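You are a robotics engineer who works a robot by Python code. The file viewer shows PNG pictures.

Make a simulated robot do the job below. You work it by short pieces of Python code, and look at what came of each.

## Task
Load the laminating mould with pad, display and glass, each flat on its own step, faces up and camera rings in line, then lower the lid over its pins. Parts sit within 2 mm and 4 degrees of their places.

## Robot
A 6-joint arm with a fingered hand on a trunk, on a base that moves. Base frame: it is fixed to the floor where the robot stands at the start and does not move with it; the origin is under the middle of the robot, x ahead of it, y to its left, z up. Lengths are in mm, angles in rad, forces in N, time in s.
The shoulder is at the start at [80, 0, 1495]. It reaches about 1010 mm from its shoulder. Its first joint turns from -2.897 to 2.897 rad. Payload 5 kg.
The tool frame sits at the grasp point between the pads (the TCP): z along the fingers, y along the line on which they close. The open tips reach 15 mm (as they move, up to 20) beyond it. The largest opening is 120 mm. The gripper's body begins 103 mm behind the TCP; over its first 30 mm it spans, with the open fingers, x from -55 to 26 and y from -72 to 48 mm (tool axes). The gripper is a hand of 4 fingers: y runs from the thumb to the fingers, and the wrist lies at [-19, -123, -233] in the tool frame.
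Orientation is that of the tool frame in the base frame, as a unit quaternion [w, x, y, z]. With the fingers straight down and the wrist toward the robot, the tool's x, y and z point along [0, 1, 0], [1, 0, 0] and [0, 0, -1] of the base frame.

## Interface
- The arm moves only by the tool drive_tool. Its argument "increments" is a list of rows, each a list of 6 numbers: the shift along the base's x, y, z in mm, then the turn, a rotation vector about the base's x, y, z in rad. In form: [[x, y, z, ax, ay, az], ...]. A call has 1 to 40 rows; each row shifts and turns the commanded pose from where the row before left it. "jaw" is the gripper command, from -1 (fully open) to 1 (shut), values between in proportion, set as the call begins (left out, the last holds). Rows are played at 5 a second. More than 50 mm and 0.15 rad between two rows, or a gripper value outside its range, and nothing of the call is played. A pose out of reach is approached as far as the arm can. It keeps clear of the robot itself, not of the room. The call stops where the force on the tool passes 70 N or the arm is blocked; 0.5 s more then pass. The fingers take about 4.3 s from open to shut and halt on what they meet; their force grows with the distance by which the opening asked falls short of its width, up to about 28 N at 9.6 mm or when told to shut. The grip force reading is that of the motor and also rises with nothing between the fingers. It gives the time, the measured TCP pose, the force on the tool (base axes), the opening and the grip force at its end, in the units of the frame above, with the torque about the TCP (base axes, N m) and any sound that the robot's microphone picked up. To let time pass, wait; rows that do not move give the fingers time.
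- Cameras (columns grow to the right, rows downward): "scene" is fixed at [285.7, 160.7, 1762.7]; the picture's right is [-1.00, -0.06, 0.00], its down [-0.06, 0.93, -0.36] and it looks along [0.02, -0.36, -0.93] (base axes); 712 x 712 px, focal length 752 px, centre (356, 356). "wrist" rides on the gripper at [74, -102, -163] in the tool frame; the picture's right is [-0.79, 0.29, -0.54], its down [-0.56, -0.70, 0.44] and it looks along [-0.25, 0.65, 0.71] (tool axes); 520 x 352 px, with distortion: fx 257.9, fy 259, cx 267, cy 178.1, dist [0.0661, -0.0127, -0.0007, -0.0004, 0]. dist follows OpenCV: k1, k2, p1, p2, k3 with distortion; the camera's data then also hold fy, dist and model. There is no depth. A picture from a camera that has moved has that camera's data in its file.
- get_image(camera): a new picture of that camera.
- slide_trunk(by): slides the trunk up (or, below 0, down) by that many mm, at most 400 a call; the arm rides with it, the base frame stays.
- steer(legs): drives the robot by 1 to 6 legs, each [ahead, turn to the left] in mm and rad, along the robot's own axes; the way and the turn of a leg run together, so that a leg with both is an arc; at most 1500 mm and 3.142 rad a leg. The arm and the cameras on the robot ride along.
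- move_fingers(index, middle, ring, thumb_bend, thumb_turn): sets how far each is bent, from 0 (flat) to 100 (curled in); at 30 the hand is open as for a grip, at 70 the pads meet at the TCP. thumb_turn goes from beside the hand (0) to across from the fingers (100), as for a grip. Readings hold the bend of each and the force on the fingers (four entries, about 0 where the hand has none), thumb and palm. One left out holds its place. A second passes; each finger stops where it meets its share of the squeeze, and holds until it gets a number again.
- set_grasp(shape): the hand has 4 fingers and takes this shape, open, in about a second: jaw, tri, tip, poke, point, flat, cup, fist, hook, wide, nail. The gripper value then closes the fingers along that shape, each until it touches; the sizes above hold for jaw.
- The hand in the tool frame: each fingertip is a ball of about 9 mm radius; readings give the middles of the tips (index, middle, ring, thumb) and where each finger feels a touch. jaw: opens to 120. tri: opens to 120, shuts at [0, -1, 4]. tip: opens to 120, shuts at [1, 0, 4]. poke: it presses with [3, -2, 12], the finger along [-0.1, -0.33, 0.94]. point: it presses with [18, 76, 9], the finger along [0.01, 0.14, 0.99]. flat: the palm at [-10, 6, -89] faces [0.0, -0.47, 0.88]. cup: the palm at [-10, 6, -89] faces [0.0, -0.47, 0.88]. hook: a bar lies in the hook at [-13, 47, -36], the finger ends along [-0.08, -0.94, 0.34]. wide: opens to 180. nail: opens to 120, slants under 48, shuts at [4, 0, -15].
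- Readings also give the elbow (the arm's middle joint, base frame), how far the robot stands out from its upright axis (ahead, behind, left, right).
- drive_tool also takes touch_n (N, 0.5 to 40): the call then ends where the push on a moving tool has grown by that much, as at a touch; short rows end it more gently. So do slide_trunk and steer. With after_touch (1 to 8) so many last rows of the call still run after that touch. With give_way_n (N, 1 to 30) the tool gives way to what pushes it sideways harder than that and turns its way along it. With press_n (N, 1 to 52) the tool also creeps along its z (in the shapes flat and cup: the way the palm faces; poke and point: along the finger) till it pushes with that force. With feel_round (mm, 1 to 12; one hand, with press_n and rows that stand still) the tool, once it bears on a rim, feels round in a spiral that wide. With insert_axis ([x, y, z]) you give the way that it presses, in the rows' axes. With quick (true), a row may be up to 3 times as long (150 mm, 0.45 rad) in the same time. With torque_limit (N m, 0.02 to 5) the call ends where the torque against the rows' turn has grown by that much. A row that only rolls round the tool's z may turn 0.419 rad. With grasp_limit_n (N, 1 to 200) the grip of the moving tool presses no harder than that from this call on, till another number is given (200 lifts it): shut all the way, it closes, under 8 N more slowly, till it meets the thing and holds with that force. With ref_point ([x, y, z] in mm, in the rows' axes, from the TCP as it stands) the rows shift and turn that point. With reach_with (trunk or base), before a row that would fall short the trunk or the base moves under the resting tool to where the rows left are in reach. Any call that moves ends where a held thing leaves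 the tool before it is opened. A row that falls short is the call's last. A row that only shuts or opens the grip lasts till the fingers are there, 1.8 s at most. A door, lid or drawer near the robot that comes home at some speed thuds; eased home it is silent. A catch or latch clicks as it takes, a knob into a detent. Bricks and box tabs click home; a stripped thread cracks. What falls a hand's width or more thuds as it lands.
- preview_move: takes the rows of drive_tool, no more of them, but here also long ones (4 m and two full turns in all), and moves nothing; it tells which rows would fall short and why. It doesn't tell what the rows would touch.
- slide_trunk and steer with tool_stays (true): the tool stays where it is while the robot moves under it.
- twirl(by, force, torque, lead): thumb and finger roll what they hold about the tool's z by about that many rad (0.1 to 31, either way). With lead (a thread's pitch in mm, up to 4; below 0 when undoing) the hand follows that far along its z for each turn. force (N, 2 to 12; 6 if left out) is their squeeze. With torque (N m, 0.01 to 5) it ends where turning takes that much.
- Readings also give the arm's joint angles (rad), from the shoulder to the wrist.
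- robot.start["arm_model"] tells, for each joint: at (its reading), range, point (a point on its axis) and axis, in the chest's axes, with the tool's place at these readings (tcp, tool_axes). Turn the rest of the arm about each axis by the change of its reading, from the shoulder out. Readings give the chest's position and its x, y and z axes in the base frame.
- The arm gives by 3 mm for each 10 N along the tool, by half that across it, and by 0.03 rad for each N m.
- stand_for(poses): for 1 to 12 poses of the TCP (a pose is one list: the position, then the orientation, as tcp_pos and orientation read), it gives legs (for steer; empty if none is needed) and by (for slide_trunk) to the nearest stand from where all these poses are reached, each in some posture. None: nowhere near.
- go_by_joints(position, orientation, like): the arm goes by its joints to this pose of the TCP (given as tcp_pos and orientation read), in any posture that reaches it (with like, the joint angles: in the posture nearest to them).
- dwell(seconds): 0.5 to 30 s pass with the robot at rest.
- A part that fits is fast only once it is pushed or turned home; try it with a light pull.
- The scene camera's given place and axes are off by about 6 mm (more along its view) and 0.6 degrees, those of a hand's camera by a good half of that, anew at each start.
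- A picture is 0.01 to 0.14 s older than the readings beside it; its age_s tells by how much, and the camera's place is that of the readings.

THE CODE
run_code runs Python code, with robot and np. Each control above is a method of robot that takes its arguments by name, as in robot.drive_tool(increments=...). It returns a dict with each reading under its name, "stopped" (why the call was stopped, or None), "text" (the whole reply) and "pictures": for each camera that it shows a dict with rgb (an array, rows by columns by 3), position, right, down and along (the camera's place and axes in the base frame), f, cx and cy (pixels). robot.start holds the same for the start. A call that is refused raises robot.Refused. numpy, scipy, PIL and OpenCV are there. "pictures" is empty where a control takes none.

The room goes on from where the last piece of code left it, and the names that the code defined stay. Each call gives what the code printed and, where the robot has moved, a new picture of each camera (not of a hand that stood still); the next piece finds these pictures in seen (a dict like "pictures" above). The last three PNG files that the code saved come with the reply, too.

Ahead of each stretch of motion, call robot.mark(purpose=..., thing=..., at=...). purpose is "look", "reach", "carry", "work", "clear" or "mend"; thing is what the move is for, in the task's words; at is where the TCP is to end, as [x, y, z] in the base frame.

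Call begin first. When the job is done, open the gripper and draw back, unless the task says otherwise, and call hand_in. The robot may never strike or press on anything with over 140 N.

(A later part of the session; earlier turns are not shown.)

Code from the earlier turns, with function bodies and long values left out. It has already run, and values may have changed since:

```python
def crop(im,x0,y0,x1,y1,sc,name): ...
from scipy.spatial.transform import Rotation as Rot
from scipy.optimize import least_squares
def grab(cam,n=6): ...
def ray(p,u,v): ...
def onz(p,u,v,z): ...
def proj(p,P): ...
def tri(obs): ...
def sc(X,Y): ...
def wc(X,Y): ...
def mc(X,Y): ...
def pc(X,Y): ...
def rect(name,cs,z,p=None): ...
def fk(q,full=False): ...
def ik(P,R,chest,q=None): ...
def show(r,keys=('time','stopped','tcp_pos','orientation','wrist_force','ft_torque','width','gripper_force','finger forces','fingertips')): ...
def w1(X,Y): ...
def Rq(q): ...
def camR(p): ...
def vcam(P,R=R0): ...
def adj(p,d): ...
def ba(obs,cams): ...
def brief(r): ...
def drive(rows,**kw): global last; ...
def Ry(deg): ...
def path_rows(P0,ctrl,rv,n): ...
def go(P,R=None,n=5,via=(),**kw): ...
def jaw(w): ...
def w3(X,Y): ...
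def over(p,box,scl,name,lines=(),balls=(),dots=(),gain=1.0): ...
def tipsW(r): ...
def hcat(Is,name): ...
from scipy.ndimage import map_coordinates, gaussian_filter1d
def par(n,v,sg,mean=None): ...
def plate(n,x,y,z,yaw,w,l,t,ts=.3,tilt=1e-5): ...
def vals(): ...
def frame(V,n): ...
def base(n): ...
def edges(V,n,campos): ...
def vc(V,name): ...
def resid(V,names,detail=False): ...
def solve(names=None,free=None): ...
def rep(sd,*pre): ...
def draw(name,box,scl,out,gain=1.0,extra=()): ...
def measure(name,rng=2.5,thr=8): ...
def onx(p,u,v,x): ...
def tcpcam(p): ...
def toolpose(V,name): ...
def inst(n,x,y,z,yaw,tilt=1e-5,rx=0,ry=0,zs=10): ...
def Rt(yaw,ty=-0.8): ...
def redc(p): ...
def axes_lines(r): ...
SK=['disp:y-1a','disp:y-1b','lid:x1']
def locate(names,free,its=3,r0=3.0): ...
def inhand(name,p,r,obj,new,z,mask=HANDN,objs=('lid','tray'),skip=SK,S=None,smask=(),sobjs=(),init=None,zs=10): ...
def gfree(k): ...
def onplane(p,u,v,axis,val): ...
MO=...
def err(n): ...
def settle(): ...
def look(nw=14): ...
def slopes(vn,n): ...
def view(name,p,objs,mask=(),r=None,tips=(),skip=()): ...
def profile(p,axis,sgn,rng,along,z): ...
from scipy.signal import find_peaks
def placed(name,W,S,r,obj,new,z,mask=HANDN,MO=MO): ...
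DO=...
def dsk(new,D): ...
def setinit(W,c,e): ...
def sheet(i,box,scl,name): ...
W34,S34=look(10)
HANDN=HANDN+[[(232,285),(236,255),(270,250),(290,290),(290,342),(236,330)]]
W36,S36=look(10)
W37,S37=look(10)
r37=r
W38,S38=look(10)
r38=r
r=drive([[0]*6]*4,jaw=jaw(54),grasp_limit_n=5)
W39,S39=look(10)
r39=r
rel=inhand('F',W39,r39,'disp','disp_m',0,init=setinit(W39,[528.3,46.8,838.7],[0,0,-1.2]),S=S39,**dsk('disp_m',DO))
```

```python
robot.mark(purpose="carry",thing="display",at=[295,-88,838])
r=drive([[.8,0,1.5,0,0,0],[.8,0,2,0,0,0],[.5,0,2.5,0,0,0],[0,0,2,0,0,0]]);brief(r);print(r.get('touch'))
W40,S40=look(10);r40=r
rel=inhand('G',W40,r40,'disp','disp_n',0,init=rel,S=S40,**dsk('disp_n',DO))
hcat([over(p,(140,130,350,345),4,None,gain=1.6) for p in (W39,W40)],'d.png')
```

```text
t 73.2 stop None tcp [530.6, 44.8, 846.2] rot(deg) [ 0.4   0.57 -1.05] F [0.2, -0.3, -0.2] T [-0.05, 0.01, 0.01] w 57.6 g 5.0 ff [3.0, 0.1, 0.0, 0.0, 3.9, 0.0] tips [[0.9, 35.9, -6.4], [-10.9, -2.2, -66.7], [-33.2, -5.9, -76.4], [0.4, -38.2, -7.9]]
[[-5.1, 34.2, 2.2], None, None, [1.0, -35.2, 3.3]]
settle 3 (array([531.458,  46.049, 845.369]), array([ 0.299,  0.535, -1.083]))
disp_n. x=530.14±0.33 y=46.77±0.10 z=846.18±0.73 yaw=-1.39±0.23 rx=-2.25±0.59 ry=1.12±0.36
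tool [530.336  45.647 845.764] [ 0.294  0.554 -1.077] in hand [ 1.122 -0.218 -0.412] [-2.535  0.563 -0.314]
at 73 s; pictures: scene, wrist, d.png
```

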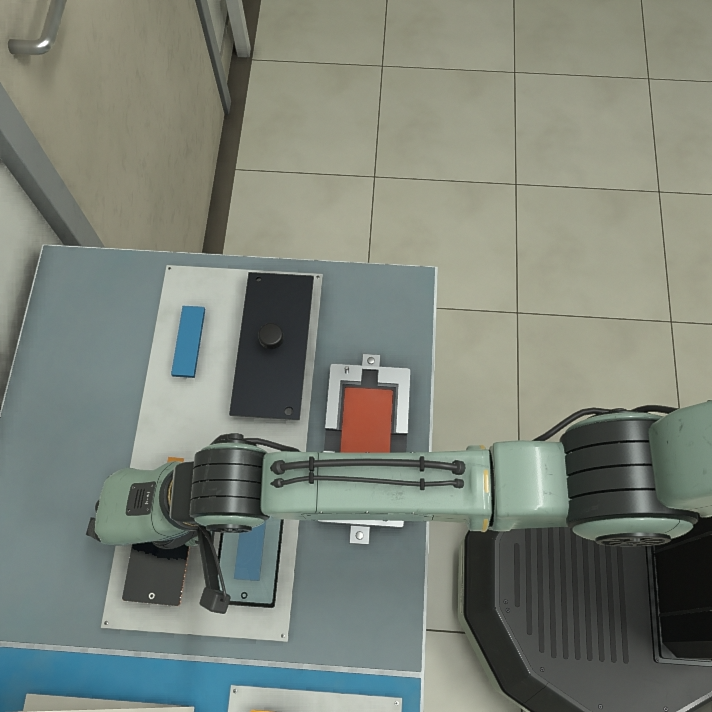

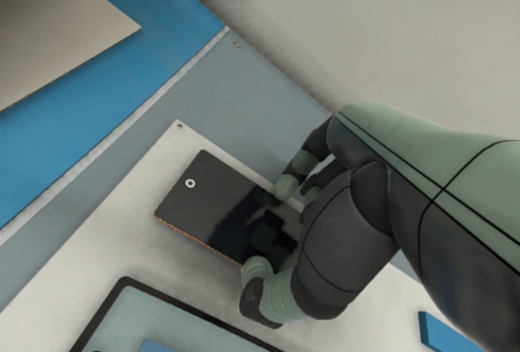

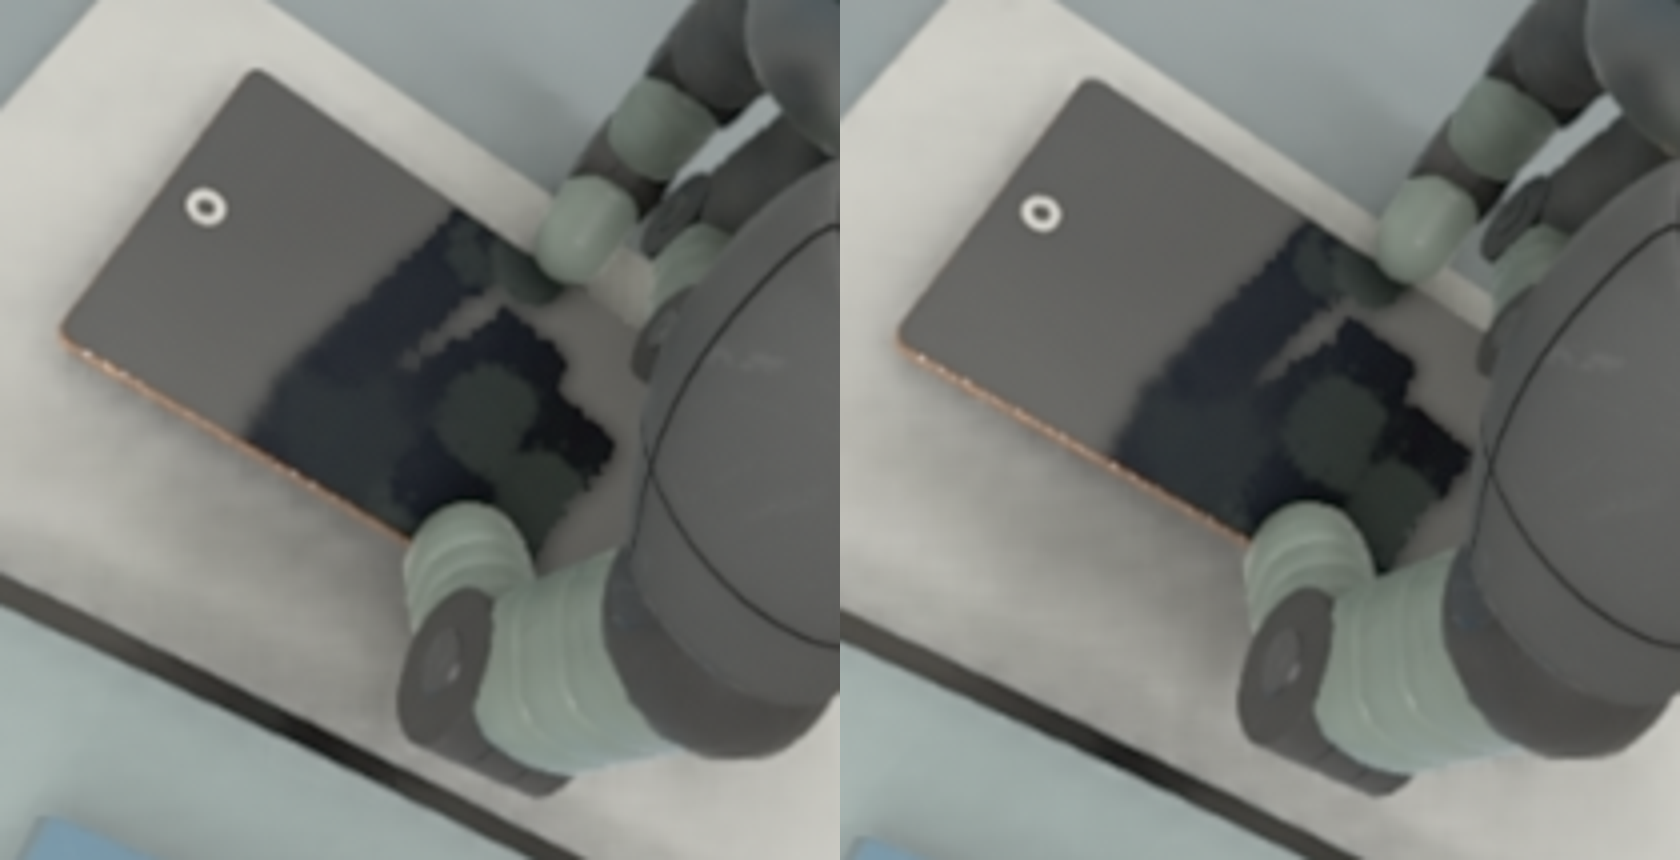

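```python
r=drive([[0,0,3,np.radians(.5),0,0],[-1,-.5,5,np.radians(.6),0,0],[-2,-1,5,np.radians(.6),0,0],[-2,-1,4,np.radians(.5),0,0]]);brief(r);print(r.get('touch'))
W41,S41=look(10);r41=r
rel=inhand('H',W41,r41,'disp','disp_o',0,init=rel,S=S41,**dsk('disp_o',DO))
hcat([over(p,(140,130,350,345),4,None,gain=1.6) for p in (W40,W41)],'d.png')
```

```text
t 74.5 stop None tcp [525.1, 42.6, 862.0] rot(deg) [ 2.59  0.49 -0.97] F [0.7, 0.0, -0.5] T [-0.01, -0.01, 0.01] w 57.6 g 4.5 ff [3.1, 0.0, 0.1, 0.0, 4.1, 0.0] tips [[0.9, 35.9, -6.4], [-10.9, -2.2, -66.7], [-33.2, -5.9, -76.4], [0.4, -38.2, -7.9]]
[[-5.0, 33.5, 2.4], None, None, [0.9, -34.7, 2.7]]
settle 3 (array([523.806,  42.815, 861.648]), array([ 2.427,  0.64 , -1.078]))
disp_o. x=524.08±0.35 y=44.67±0.10 z=862.87±0.91 yaw=-1.43±0.23 rx=-0.26±0.60 ry=0.82±0.37
tool [524.068  43.568 862.891] [ 2.472  0.616 -1.104] in hand [ 1.104 -0.012  0.066] [-2.725  0.161 -0.345]
at 74 s; pictures: scene, wrist, d.png
```

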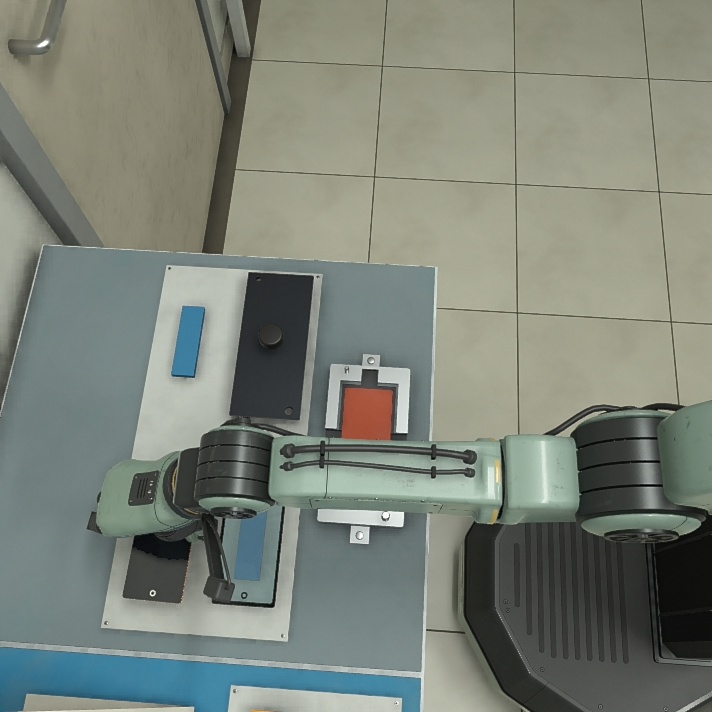

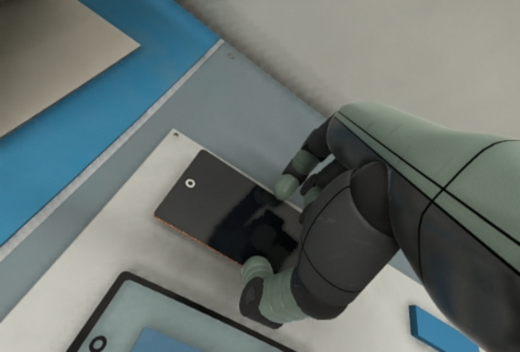

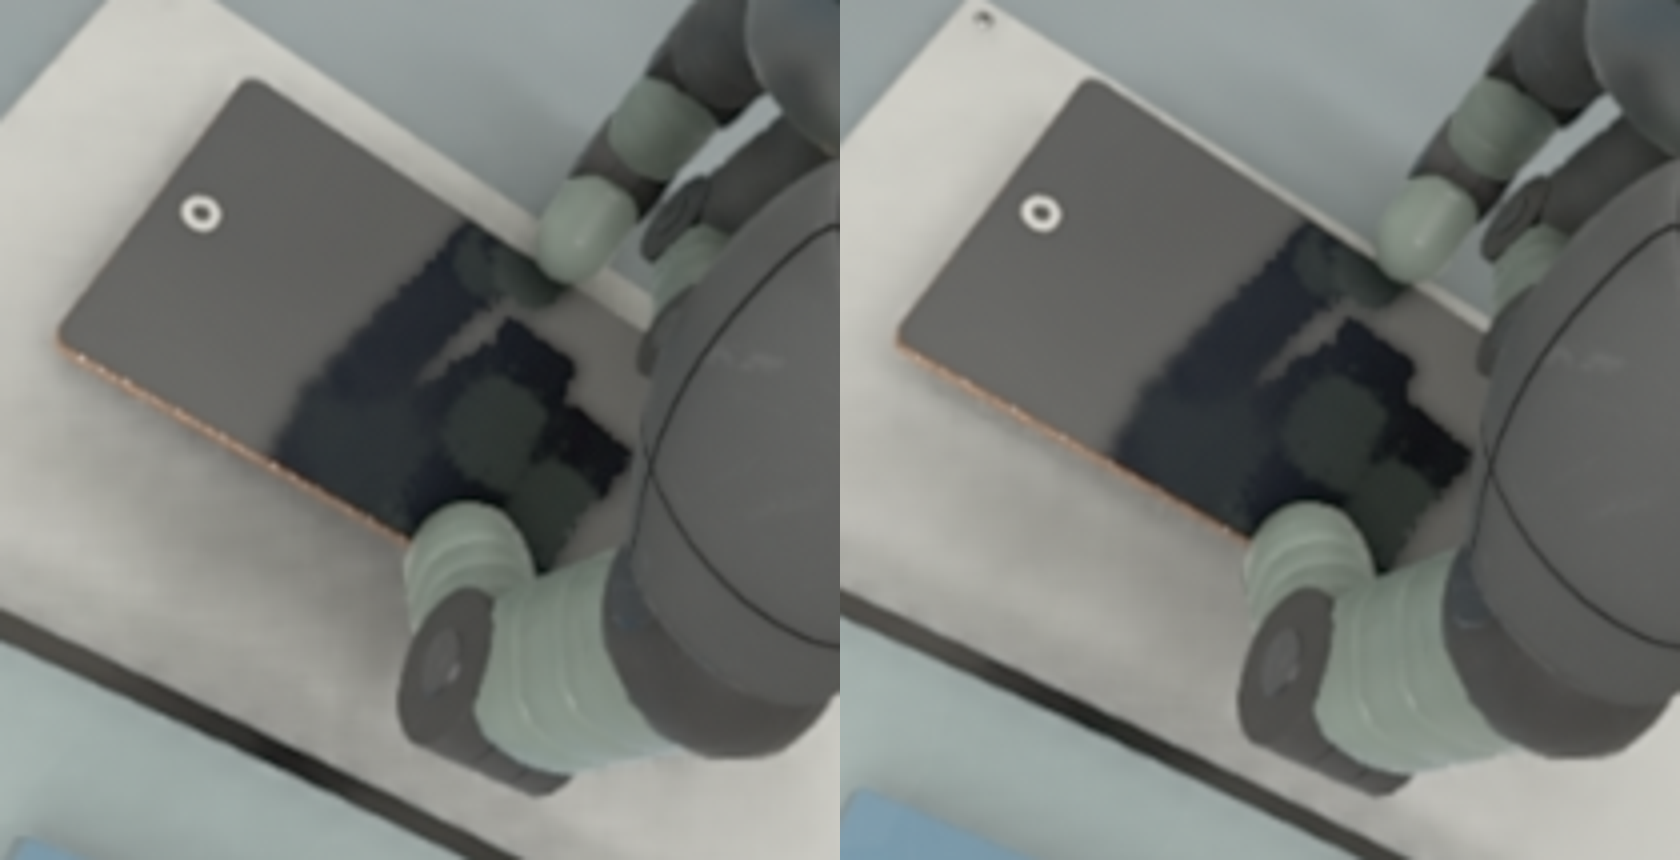

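```python
V=vals();c=frame(V,'disp_o')[0];cm,Rm=frame(V,'m');tg=np.array([cm[0]+.8,cm[1]+.4,848.5])
rows=path_rows(c,[c+[-50,-25,12],tg+[25,10,32],tg],np.radians([.2,-.3,V['m.yaw']-V['disp_o.yaw']]),16)
print((np.cumsum(rows[:,:3],0)+c).round(0).tolist())
r=drive(rows);brief(r);print(r.get('touch'))
W42,S42=look();r42=r
MO['mask']=HANDN
rel=inhand('I',W42,r42,'disp','disp_p',0,init=rel,S=S42,**dsk('disp_p',MO))
e=err('disp_p');slopes('WI','disp_p');slopes('SI','disp_p')
hcat([draw('WI',(100,110,320,340),5,None,gain=1.6),draw('SI',(310,420,420,540),8,None,gain=1.6)],'d.png')
```

```text
[[518.0, 42.0, 864.0], [509.0, 37.0, 866.0], [498.0, 30.0, 867.0], [483.0, 22.0, 869.0], [465.0, 12.0, 871.0], [445.0, -0.0, 872.0], [423.0, -13.0, 872.0], [401.0, -27.0, 872.0], [379.0, -40.0, 871.0], [358.0, -52.0, 869.0], [340.0, -63.0, 867.0], [325.0, -71.0, 864.0], [313.0, -78.0, 860.0], [305.0, -82.0, 856.0], [299.0, -85.0, 852.0], [296.0, -87.0, 848.0]]
t 78.1 stop None tcp [296.2, -87.3, 849.5] rot(deg) [2.75 0.49 0.32] F [0.5, 0.4, 1.1] T [-0.01, 0.0, 0.0] w 57.6 g 5.2 ff [3.0, 0.1, 0.0, 0.0, 4.3, 0.1] tips [[0.9, 35.9, -6.4], [-10.9, -2.2, -66.7], [-33.2, -5.9, -76.4], [0.4, -38.2, -7.9]]
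[[-4.9, 34.3, 2.5], None, None, [0.1, -35.0, 3.3]]
settle 3 (array([296.775, -87.685, 850.057]), array([2.561, 0.572, 0.348]))
disp_p. x=297.91±0.22 y=-83.32±0.09 z=847.81±0.46 yaw=0.35±0.21 rx=-0.34±0.45 ry=-0.19±0.29
tool [296.386 -87.917 849.996] [2.605 0.516 0.303] in hand [4.488 1.571 2.38 ] [-2.949 -0.698  0.07 ]
off the mould (x y z rx ry yaw) [ 2.811  3.834  7.253 -0.342 -0.192  0.212]
   WI x1 32 mean 36.64 yaw -0.20
   WI y1 38 mean 79.83 yaw 0.00
   WI x-1 25 mean -31.10 yaw -0.09
   SI x1 24 mean 37.12 yaw -0.04
   SI y1 38 mean 81.00 yaw 0.10
   SI x-1 9 mean -32.39 yaw -0.76
at 78 s; pictures: scene, wrist, d.png
```

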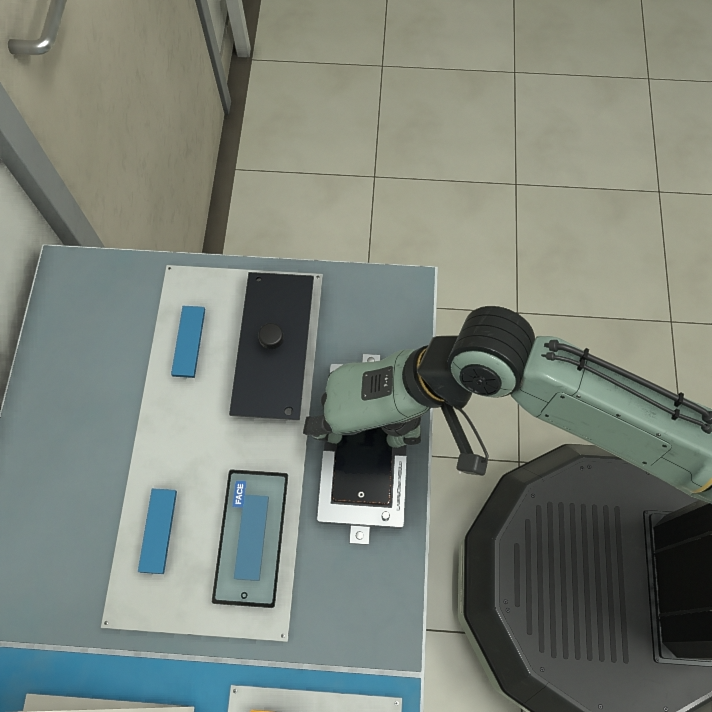

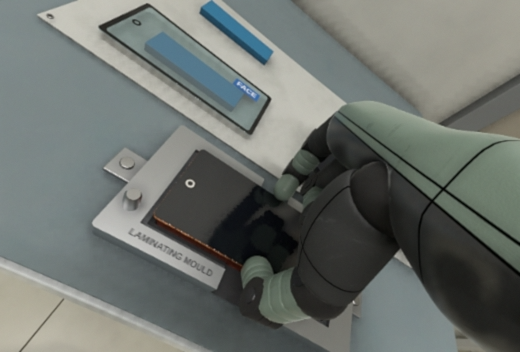

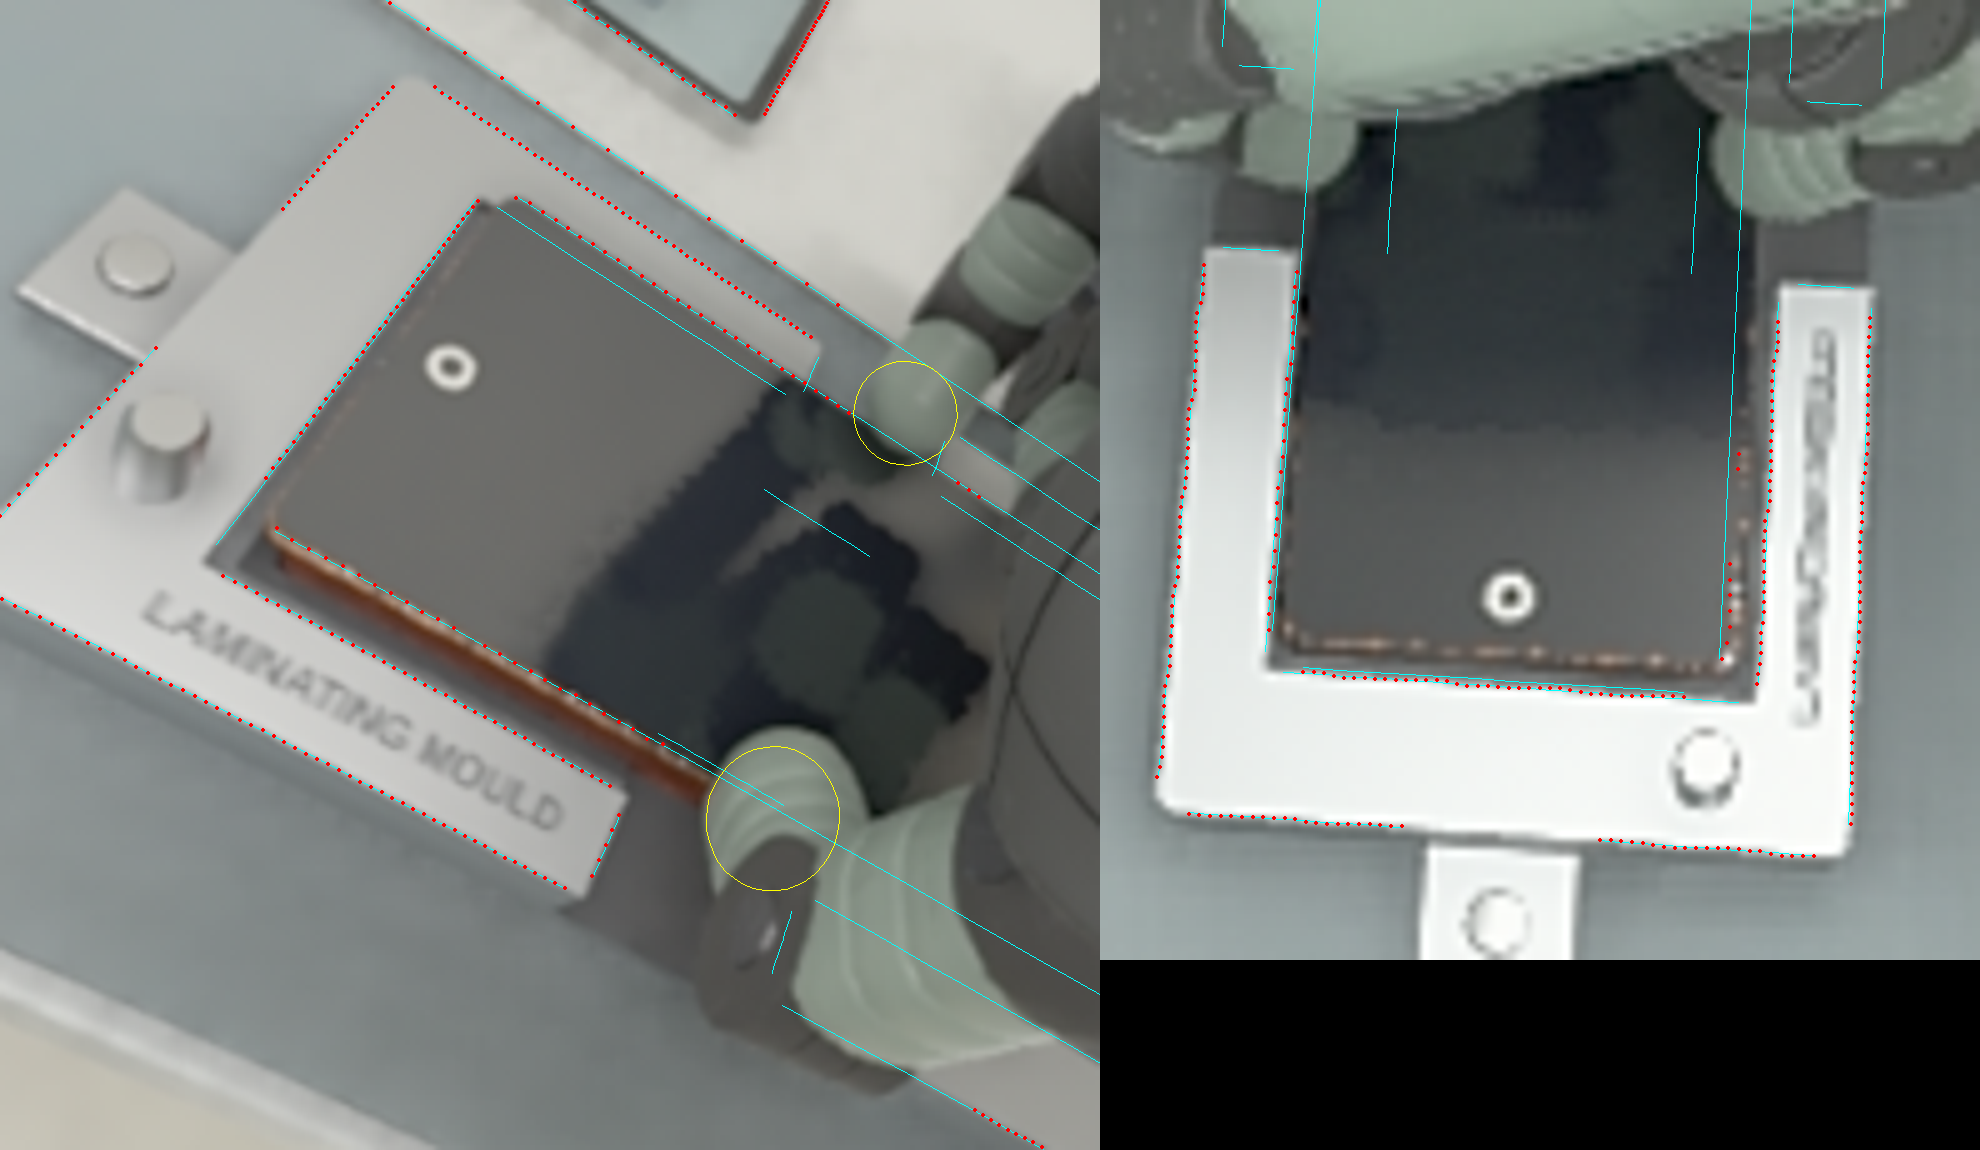

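```python
def ringpx(p,uv,rad,dark=False):
    lum=np.asarray(p['rgb']).mean(2);yy,xx=np.mgrid[:lum.shape[0],:lum.shape[1]]+.5;uv=np.array(uv,float)
    for i in range(6):
        d=np.hypot(xx-uv[0],yy-uv[1]);bg=np.median(lum[(d>rad-1)&(d<rad+.7)]);w=(bg-lum if dark else lum-bg);w=np.clip(w-8,0,None)*(d<rad)
        uv=np.array([(w*xx).sum(),(w*yy).sum()])/w.sum()
    return uv
def ringloc(vn,n,guess,dark=False):
    V=vals();p=vc(V,vn);c,R=frame(V,n);uv=ringpx(p,proj(p,c+R@guess)[0],7.5 if vn[0]=='W' else 4.8,dark)
    o,d=ray(p,*uv);o=R.T@(o-c);d=R.T@d;return uv,o-d*o[2]/d[2]
for vn,n in(('S1','disp'),('Wr','disp'),('Ws','disp'),('WD','disp_k'),('SD','disp_k'),('WF','disp_m'),('SF','disp_m'),('WG','disp_n'),('SG','disp_n'),('WH','disp_o'),('SH','disp_o')): print(vn,*ringloc(vn,n,[0,68,0]))
for vn in('S1','Wl'): print('glass',vn,*ringloc(vn,'glass',[0,68,0],True))
def ringfit(name,W,S,r,rel,new,ring=np.array([0,68.,0])):
    view('W'+name,W,['m','tray','glass'],mask=HANDN+[[(150,212),(196,146),(215,146),(300,205),(260,275)]],r=r,skip=SK+['tray:x1','m:f1','m:f-1'])
    view('S'+name,S,[])
    locate(['W'+name],[]);V=vals();P,R=toolpose(V,'W'+name);cm,Rm=frame(V,'m')
    c=P+R@rel[0];Ro=R@rel[1];e=Rot.from_matrix(Rm.T@Ro).as_euler('xyz',degrees=True)
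    pw,ps=vc(V,'W'+name),vc(V,'S'+name);X=c+Ro@ring
    a=ringpx(pw,proj(pw,X)[0],7.5);b=ringpx(ps,proj(ps,X)[0],4.8);T,miss=tri([(pw,*a),(ps,*b)])
    print('tool',P,'| by hand pose: off',Rm.T@(c-cm),'rx ry yaw',e,'ring',Rm.T@(X-cm),'\n ring px',a,'ring by both cameras',Rm.T@(T-cm),'miss %.2f'%sum(miss))
    return np.r_[Rm.T@(c-cm),e],Rm.T@(T-cm)
V=vals();P,R=toolpose(V,'WH');c,Ro=frame(V,'disp_o');relD=(R.T@(c-P),R.T@Ro)
ringfit('I',W42,S42,r42,relD,'disp_p')
```

```text
S1 [148.7   596.461] [-0.237 68.154  0.   ]
Wr [186.437 193.408] [-0.284 68.102  0.   ]
Ws [188.503 185.911] [-0.207 68.037  0.   ]
WD [190.418 182.112] [-0.475 68.133  0.   ]
SD [154.234 596.428] [-0.328 68.082  0.   ]
WF [191.552 181.683] [-0.426 68.028  0.   ]
SF [154.834 596.34 ] [-0.394 68.015  0.   ]
WG [190.246 183.374] [-0.634 68.062  0.   ]
SG [151.695 595.886] [-0.341 68.019  0.   ]
WH [190.236 183.356] [-0.448 68.087  0.   ]
SH [152.773 593.205] [-0.326 68.008  0.   ]
glass S1 [244.165 595.494] [-0.088 68.087  0.   ]
glass Wl [133.618  21.92 ] [-0.486 68.08   0.   ]
tool [296.426 -88.061 849.936] | by hand pose: off [1.307 0.192 9.366] rx ry yaw [-0.069  0.702 -0.152] ring [ 1.486 68.191  9.284] 
 ring px [190.192 183.597] ring by both cameras [ 0.888 68.221  9.214] miss 0.02
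at 78 s; pictures: none, as the robot has not moved
```

```python
r=drive([[-.5,-.1,-2.5,0,0,0],[-.3,-.1,-2.5,0,0,0],[0,0,-2,0,0,0],[0,0,-1.5,0,0,0],[0]*6],touch_n=2);brief(r);print(r.get('touch'))
W43,S43=look();r43=r
e,T_=ringfit('J',W43,S43,r43,relD,'disp_q')
hcat([over(W43,(110,120,320,330),5,None,gain=1.6),over(S43,(310,420,420,540),8,None,gain=1.6)],'d.png')
```

```text
t 79.4 stop None tcp [297.8, -88.3, 841.2] rot(deg) [2.75 0.65 0.32] F [0.2, 0.9, -0.8] T [0.03, -0.03, -0.02] w 58.2 g 5.3 ff [2.7, 0.0, 0.0, 0.0, 4.2, 0.0] tips [[0.9, 36.7, -6.1], [-10.9, -2.2, -66.7], [-33.2, -5.9, -76.4], [1.2, -36.8, -8.5]]
[[-4.7, 33.7, 2.9], None, None, [0.5, -34.6, 2.3]]
settle 3 (array([297.   , -87.585, 840.931]), array([2.536, 0.659, 0.331]))
tool [295.977 -88.522 840.979] | by hand pose: off [ 0.857 -0.268  0.409] rx ry yaw [-0.065  0.777 -0.146] ring [ 1.029 67.732  0.333] 
 ring px [190.736 181.535] ring by both cameras [ 2.453 68.236 -0.163] miss 0.11
at 79 s; pictures: scene, wrist, d.png
```

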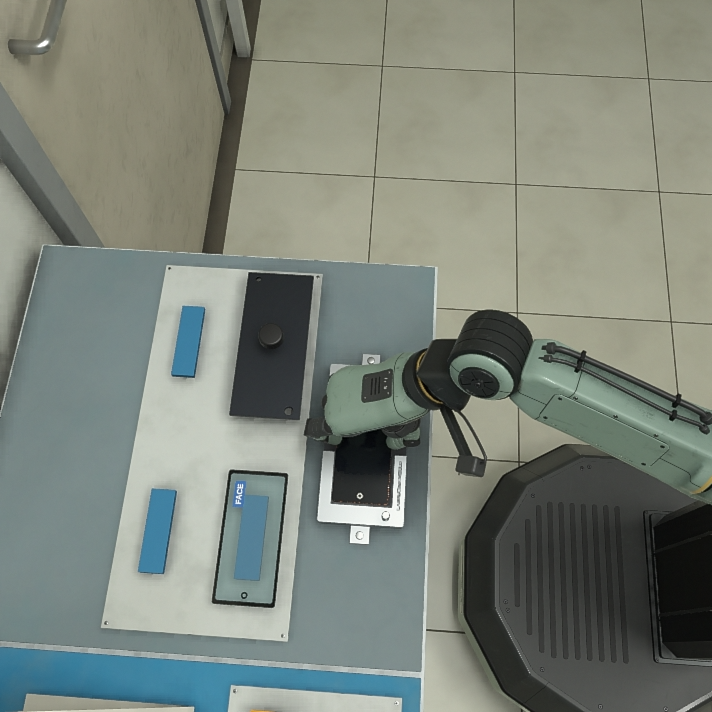

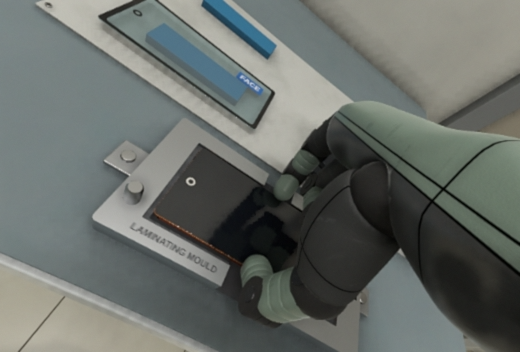

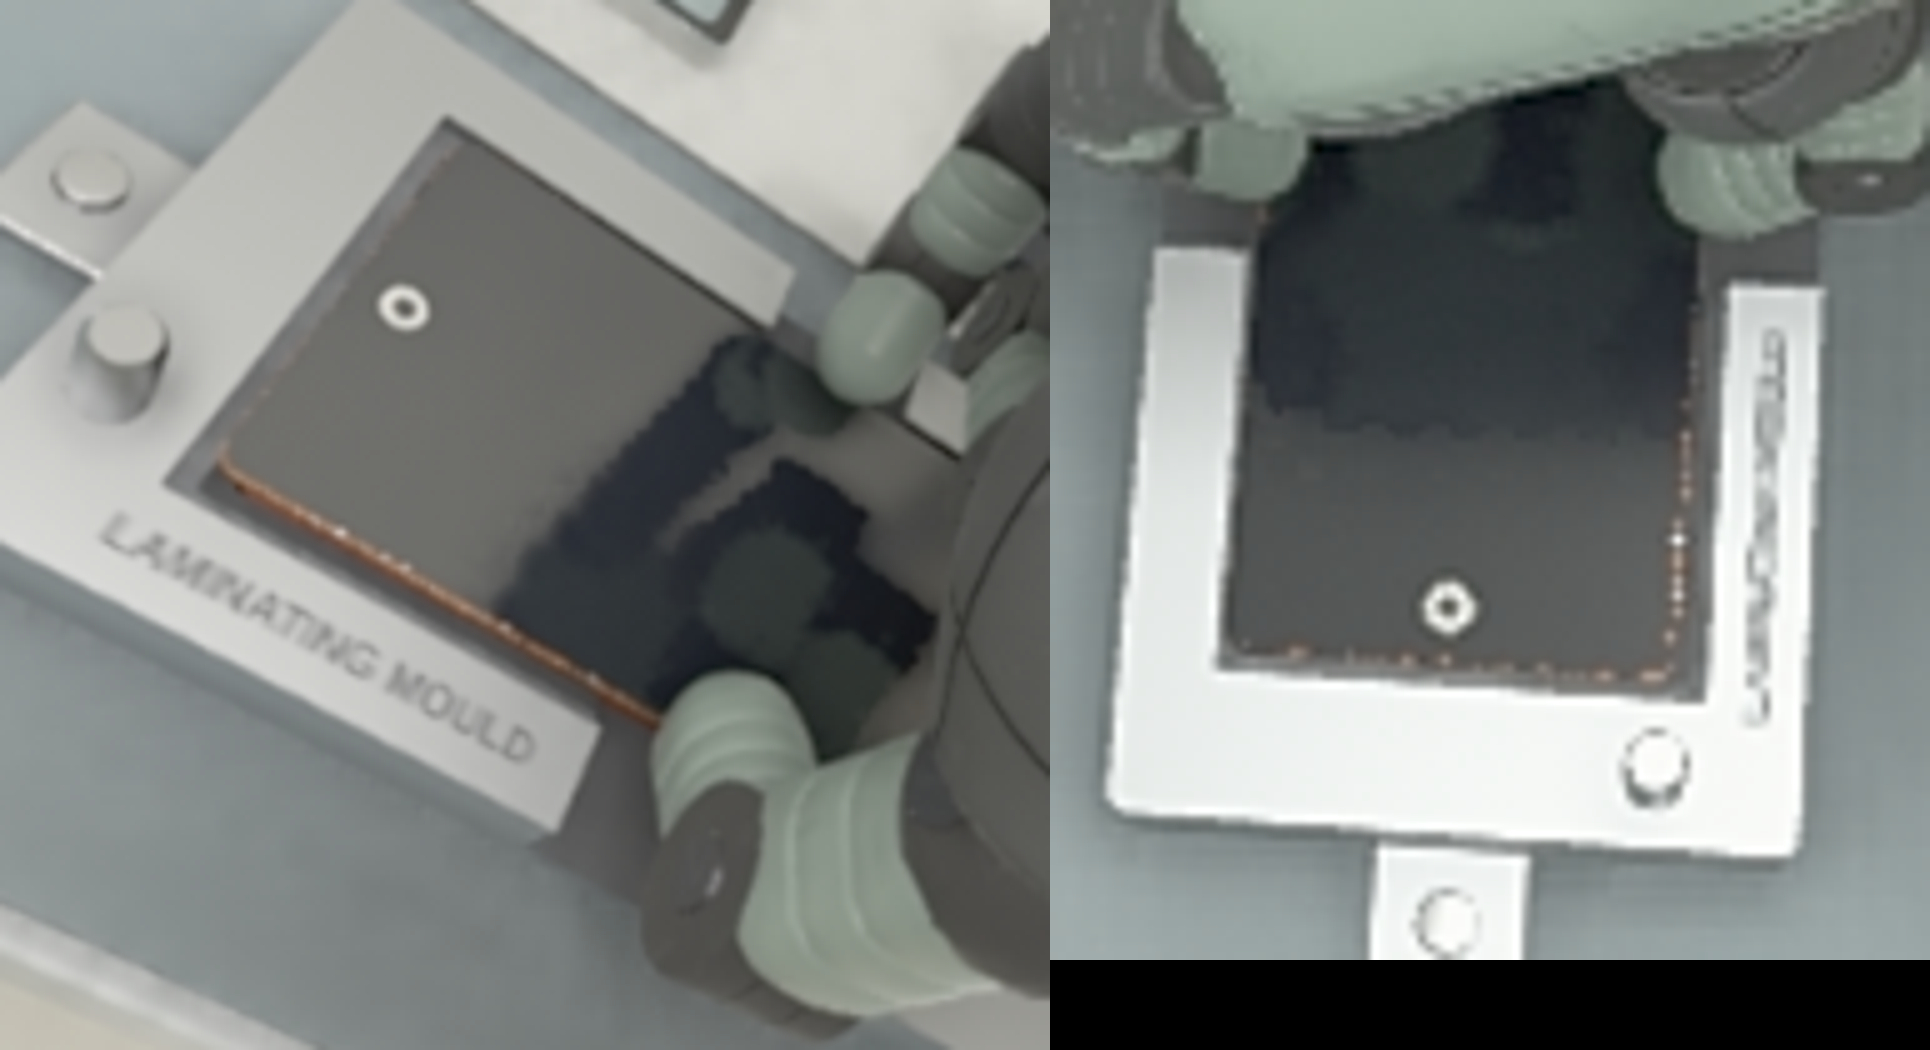

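```python
def copper(p,c,R,ys=np.arange(12,70,1.5)):
    im=np.asarray(p['rgb'],float);ch=im[...,0]-im[...,2];out=[]
    for y in ys:
        xs=np.arange(-30,-37.5,-.1);pr=0
        for dy in(-.5,0,.5):
            uv=proj(p,c+np.c_[xs,xs*0+y+dy,xs*0]@R.T);pr=pr+map_coordinates(ch,[uv[:,1]-.5,uv[:,0]-.5],order=1)/3
        g=gaussian_filter1d(pr,3,order=1,mode='nearest');pk=find_peaks(g,height=max(.5*g.max(),.6))[0]
        if len(pk): out.append(np.r_[proj(p,c+R@[xs[pk[0]],y,0])[0],xs[pk[0]],y])
    return np.array(out)
def glints(p,c,R):
    im=np.asarray(p['rgb'],float);ch=im[...,0]-im[...,2];u0,v0=proj(p,c+R@[0,45,0])[0].astype(int);o=[]
    for v in range(v0-40,v0+40):
        for u in range(u0-40,u0+40):
            if ch[v,u]>25:
                oo,d=ray(p,u+.5,v+.5);oo=R.T@(oo-c);d=R.T@d;L=oo-d*oo[2]/d[2]
                if abs(L[0]+33.7)<2 and 15<L[1]<72: o.append([u+.5,v+.5,0,ch[v,u],*L[:2]])
                elif abs(L[1]-76)<2 and abs(L[0])<30: o.append([u+.5,v+.5,1,ch[v,u],*L[:2]])
    return np.array(o).reshape(-1,6)
V=vals()
for vn,n in(('Wr','disp'),('Ws','disp'),('WD','disp_k'),('WB','disp_i'),('WF','disp_m')):
    c,R=frame(V,n);R=Rot.from_euler('z',V[n+'.yaw'],degrees=True).as_matrix();p=vc(V,vn)
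    c=onz(p,*ringloc(vn,n,[0,68,0])[0],838.8)-R@[0,68.05,0];m=copper(p,c,R);cf=np.polyfit(m[:,3],m[:,2],1);print(vn,len(m),'x %.2f yaw %.2f sd %.2f'%(m[:,2].mean(),-np.degrees(cf[0]),np.std(m[:,2]-np.polyval(cf,m[:,3]))))
def local(p,uvs,c,R):
    out=[]
    for u,v in uvs:
        o,d=ray(p,u,v);o=R.T@(o-c);d=R.T@d;out.append(o-d*o[2]/d[2])
    return np.array(out).reshape(-1,3)
def dispfit(name,rel,XC,held=True,x0=None):
    V=vals();P,Rh=toolpose(V,'W'+name);cm,Rm=frame(V,'m');pw,ps=vc(V,'W'+name),vc(V,'S'+name)
    x0=np.r_[Rm.T@(P+Rh@rel[0]-cm),Rot.from_matrix(Rm.T@Rh@rel[1]).as_euler('xyz',degrees=True)] if x0 is None else np.array(x0,float);x=x0.copy()
    pose=lambda x:(cm+Rm@x[:3],Rm@Rot.from_euler('xyz',x[3:],degrees=True).as_matrix())
    for it in range(3):
        c,R=pose(x);X=c+R@[0,68.05,0];a=ringpx(pw,proj(pw,X)[0],7.5);b=ringpx(ps,proj(ps,X)[0],4.8)
        m=copper(pw,c,R) if it else np.zeros((0,4));gl=glints(ps,c,R) if it else np.zeros((0,6))
        def f(x):
            c,R=pose(x);X=c+R@[0,68.05,0];rs=[(proj(pw,X)[0]-a)/.12,(proj(ps,X)[0]-b)/.1,(x-x0)/([3,.6,.5,2,.4,2] if held else [3,3,3,2,1,2])]
            if len(m): rs.append((local(pw,m[:,:2],c,R)[:,0]-XC)/.3)
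            L=local(ps,gl[:,:2],c,R)
            for k in(0,1):
                i=gl[:,2]==k
                if i.sum()>4: rs.append((L[i,k]-L[i,k].mean())/.6)
            return np.concatenate(rs)
        o=least_squares(f,x,loss='soft_l1');x=o.x
    sd=np.sqrt(np.diag(np.linalg.inv(o.jac.T@o.jac)));print(name,'display off (x y z rx ry yaw)',x.round(2),'±',sd.round(2),len(m),len(gl))
    c,R=pose(x);return x,(Rh.T@(c-P),Rh.T@R)
```

```text
Wr 39 x -33.73 yaw 0.13 sd 0.03
Ws 39 x -33.85 yaw 0.11 sd 0.04
WD 39 x -33.79 yaw 0.05 sd 0.04
WB 39 x -33.71 yaw 0.11 sd 0.04
WF 39 x -33.84 yaw 0.13 sd 0.04
at 79 s; pictures: none, as the robot has not moved
```

```python
relD2=(relD[0]+[0,-.4,0],relD[1]@Rot.from_euler('y',-.55,degrees=True).as_matrix())
x,relD3=dispfit('I',relD2,-33.78)
x,relD4=dispfit('J',relD3,-33.78)
```

```text
I display off (x y z rx ry yaw) [ 0.8   0.17  9.37 -0.13  0.12 -0.07] ± [0.25 0.07 0.49 0.46 0.32 0.23] 39 4
J display off (x y z rx ry yaw) [ 1.45  0.21  0.39 -0.46  0.18 -0.84] ± [0.26 0.08 0.49 0.46 0.31 0.24] 39 2
at 79 s; pictures: none, as the robot has not moved
```

```python
r=drive([[-.7,-.1,-.15,np.radians(.15),0,np.radians(.4)]]*2+[[0]*6],touch_n=2);brief(r);print(r.get('touch'))
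W44,S44=look();r44=r
e,T_=ringfit('K',W44,S44,r44,relD4,'disp_q');x,relD5=dispfit('K',relD4,-33.78)
```

```text
t 80.2 stop None tcp [295.2, -86.6, 841.2] rot(deg) [3.16 0.57 1.3 ] F [0.0, -1.2, -0.9] T [0.01, 0.01, -0.01] w 58.2 g 5.0 ff [2.7, 0.1, 0.0, 0.1, 4.2, 0.0] tips [[0.9, 36.7, -6.1], [-10.9, -2.2, -66.7], [-33.2, -5.9, -76.4], [1.2, -36.8, -8.5]]
[[-4.8, 33.3, 1.7], None, None, [1.7, -35.0, 3.2]]
settle 3 (array([295.305, -88.672, 839.923]), array([3.033, 0.589, 1.262]))
tool [294.865 -88.356 840.425] | by hand pose: off [ 0.312  0.385 -0.153] rx ry yaw [-0.015  0.122  0.049] ring [ 0.254 68.385 -0.171] 
 ring px [190.763 181.543] ring by both cameras [ 0.132 68.439  0.012] miss 0.00
K display off (x y z rx ry yaw) [ 0.31  0.39 -0.14  0.15  0.46  0.12] ± [0.27 0.07 0.49 0.46 0.39 0.24] 39 0
at 80 s; pictures: scene, wrist
```

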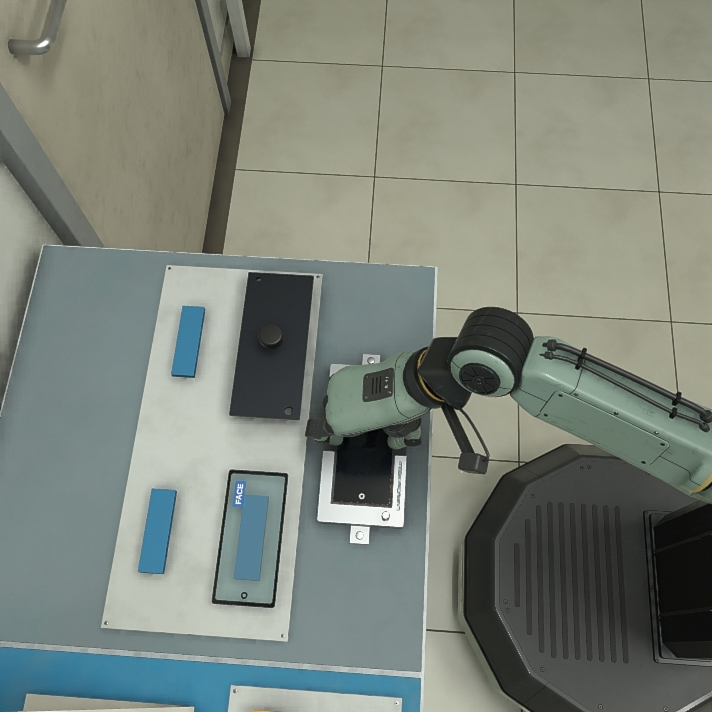

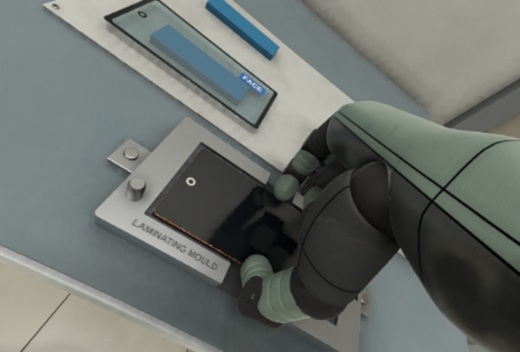

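```python
r=drive([[-.15,-.45,-.4,0,0,0]]+[[0,0,-.7,0,0,0]]*5+[[0]*6]*2,touch_n=2);brief(r);print(r.get('touch'),r.get('mean force'))
W45,S45=look();r45=r
e,T_=ringfit('L',W45,S45,r45,relD5,'disp_q');x,relD6=dispfit('L',relD5,-33.78)
hcat([over(W45,(110,120,320,330),5,None,gain=1.6),over(S45,(310,420,420,540),8,None,gain=1.6)],'d.png')
```

```text
t 82.0 stop stopped in row 6: the force on the tool changed by as much as was asked; the commanded pose now lies on the row's line, as far along as the tool got tcp [295.1, -88.3, 837.9] rot(deg) [3.16 0.57 1.3 ] F [-0.1, -0.4, 1.1] T [-0.01, 0.0, -0.03] w 57.6 g 4.6 ff [3.8, 0.1, 0.0, 0.1, 5.2, 0.0] tips [[0.5, 36.8, -7.4], [-10.9, -2.2, -66.7], [-33.2, -5.9, -76.4], [1.5, -37.3, -8.1]]
[[-4.4, 34.4, 2.8], None, None, [0.9, -35.0, 2.3]] None
settle 3 (array([295.244, -89.372, 837.479]), array([3.031, 0.669, 1.153]))
tool [294.838 -89.582 838.549] | by hand pose: off [ 0.284 -0.834 -2.019] rx ry yaw [0.156 0.528 0.076] ring [ 0.196 67.166 -1.834] 
 ring px [189.921 183.535] ring by both cameras [-1.139 66.913 -2.716] miss 0.01
L display off (x y z rx ry yaw) [-0.05 -1.12 -2.04 -0.54  0.89  0.88] ± [0.27 0.08 0.49 0.47 0.4  0.25] 39 0
at 82 s; pictures: scene, wrist, d.png
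```

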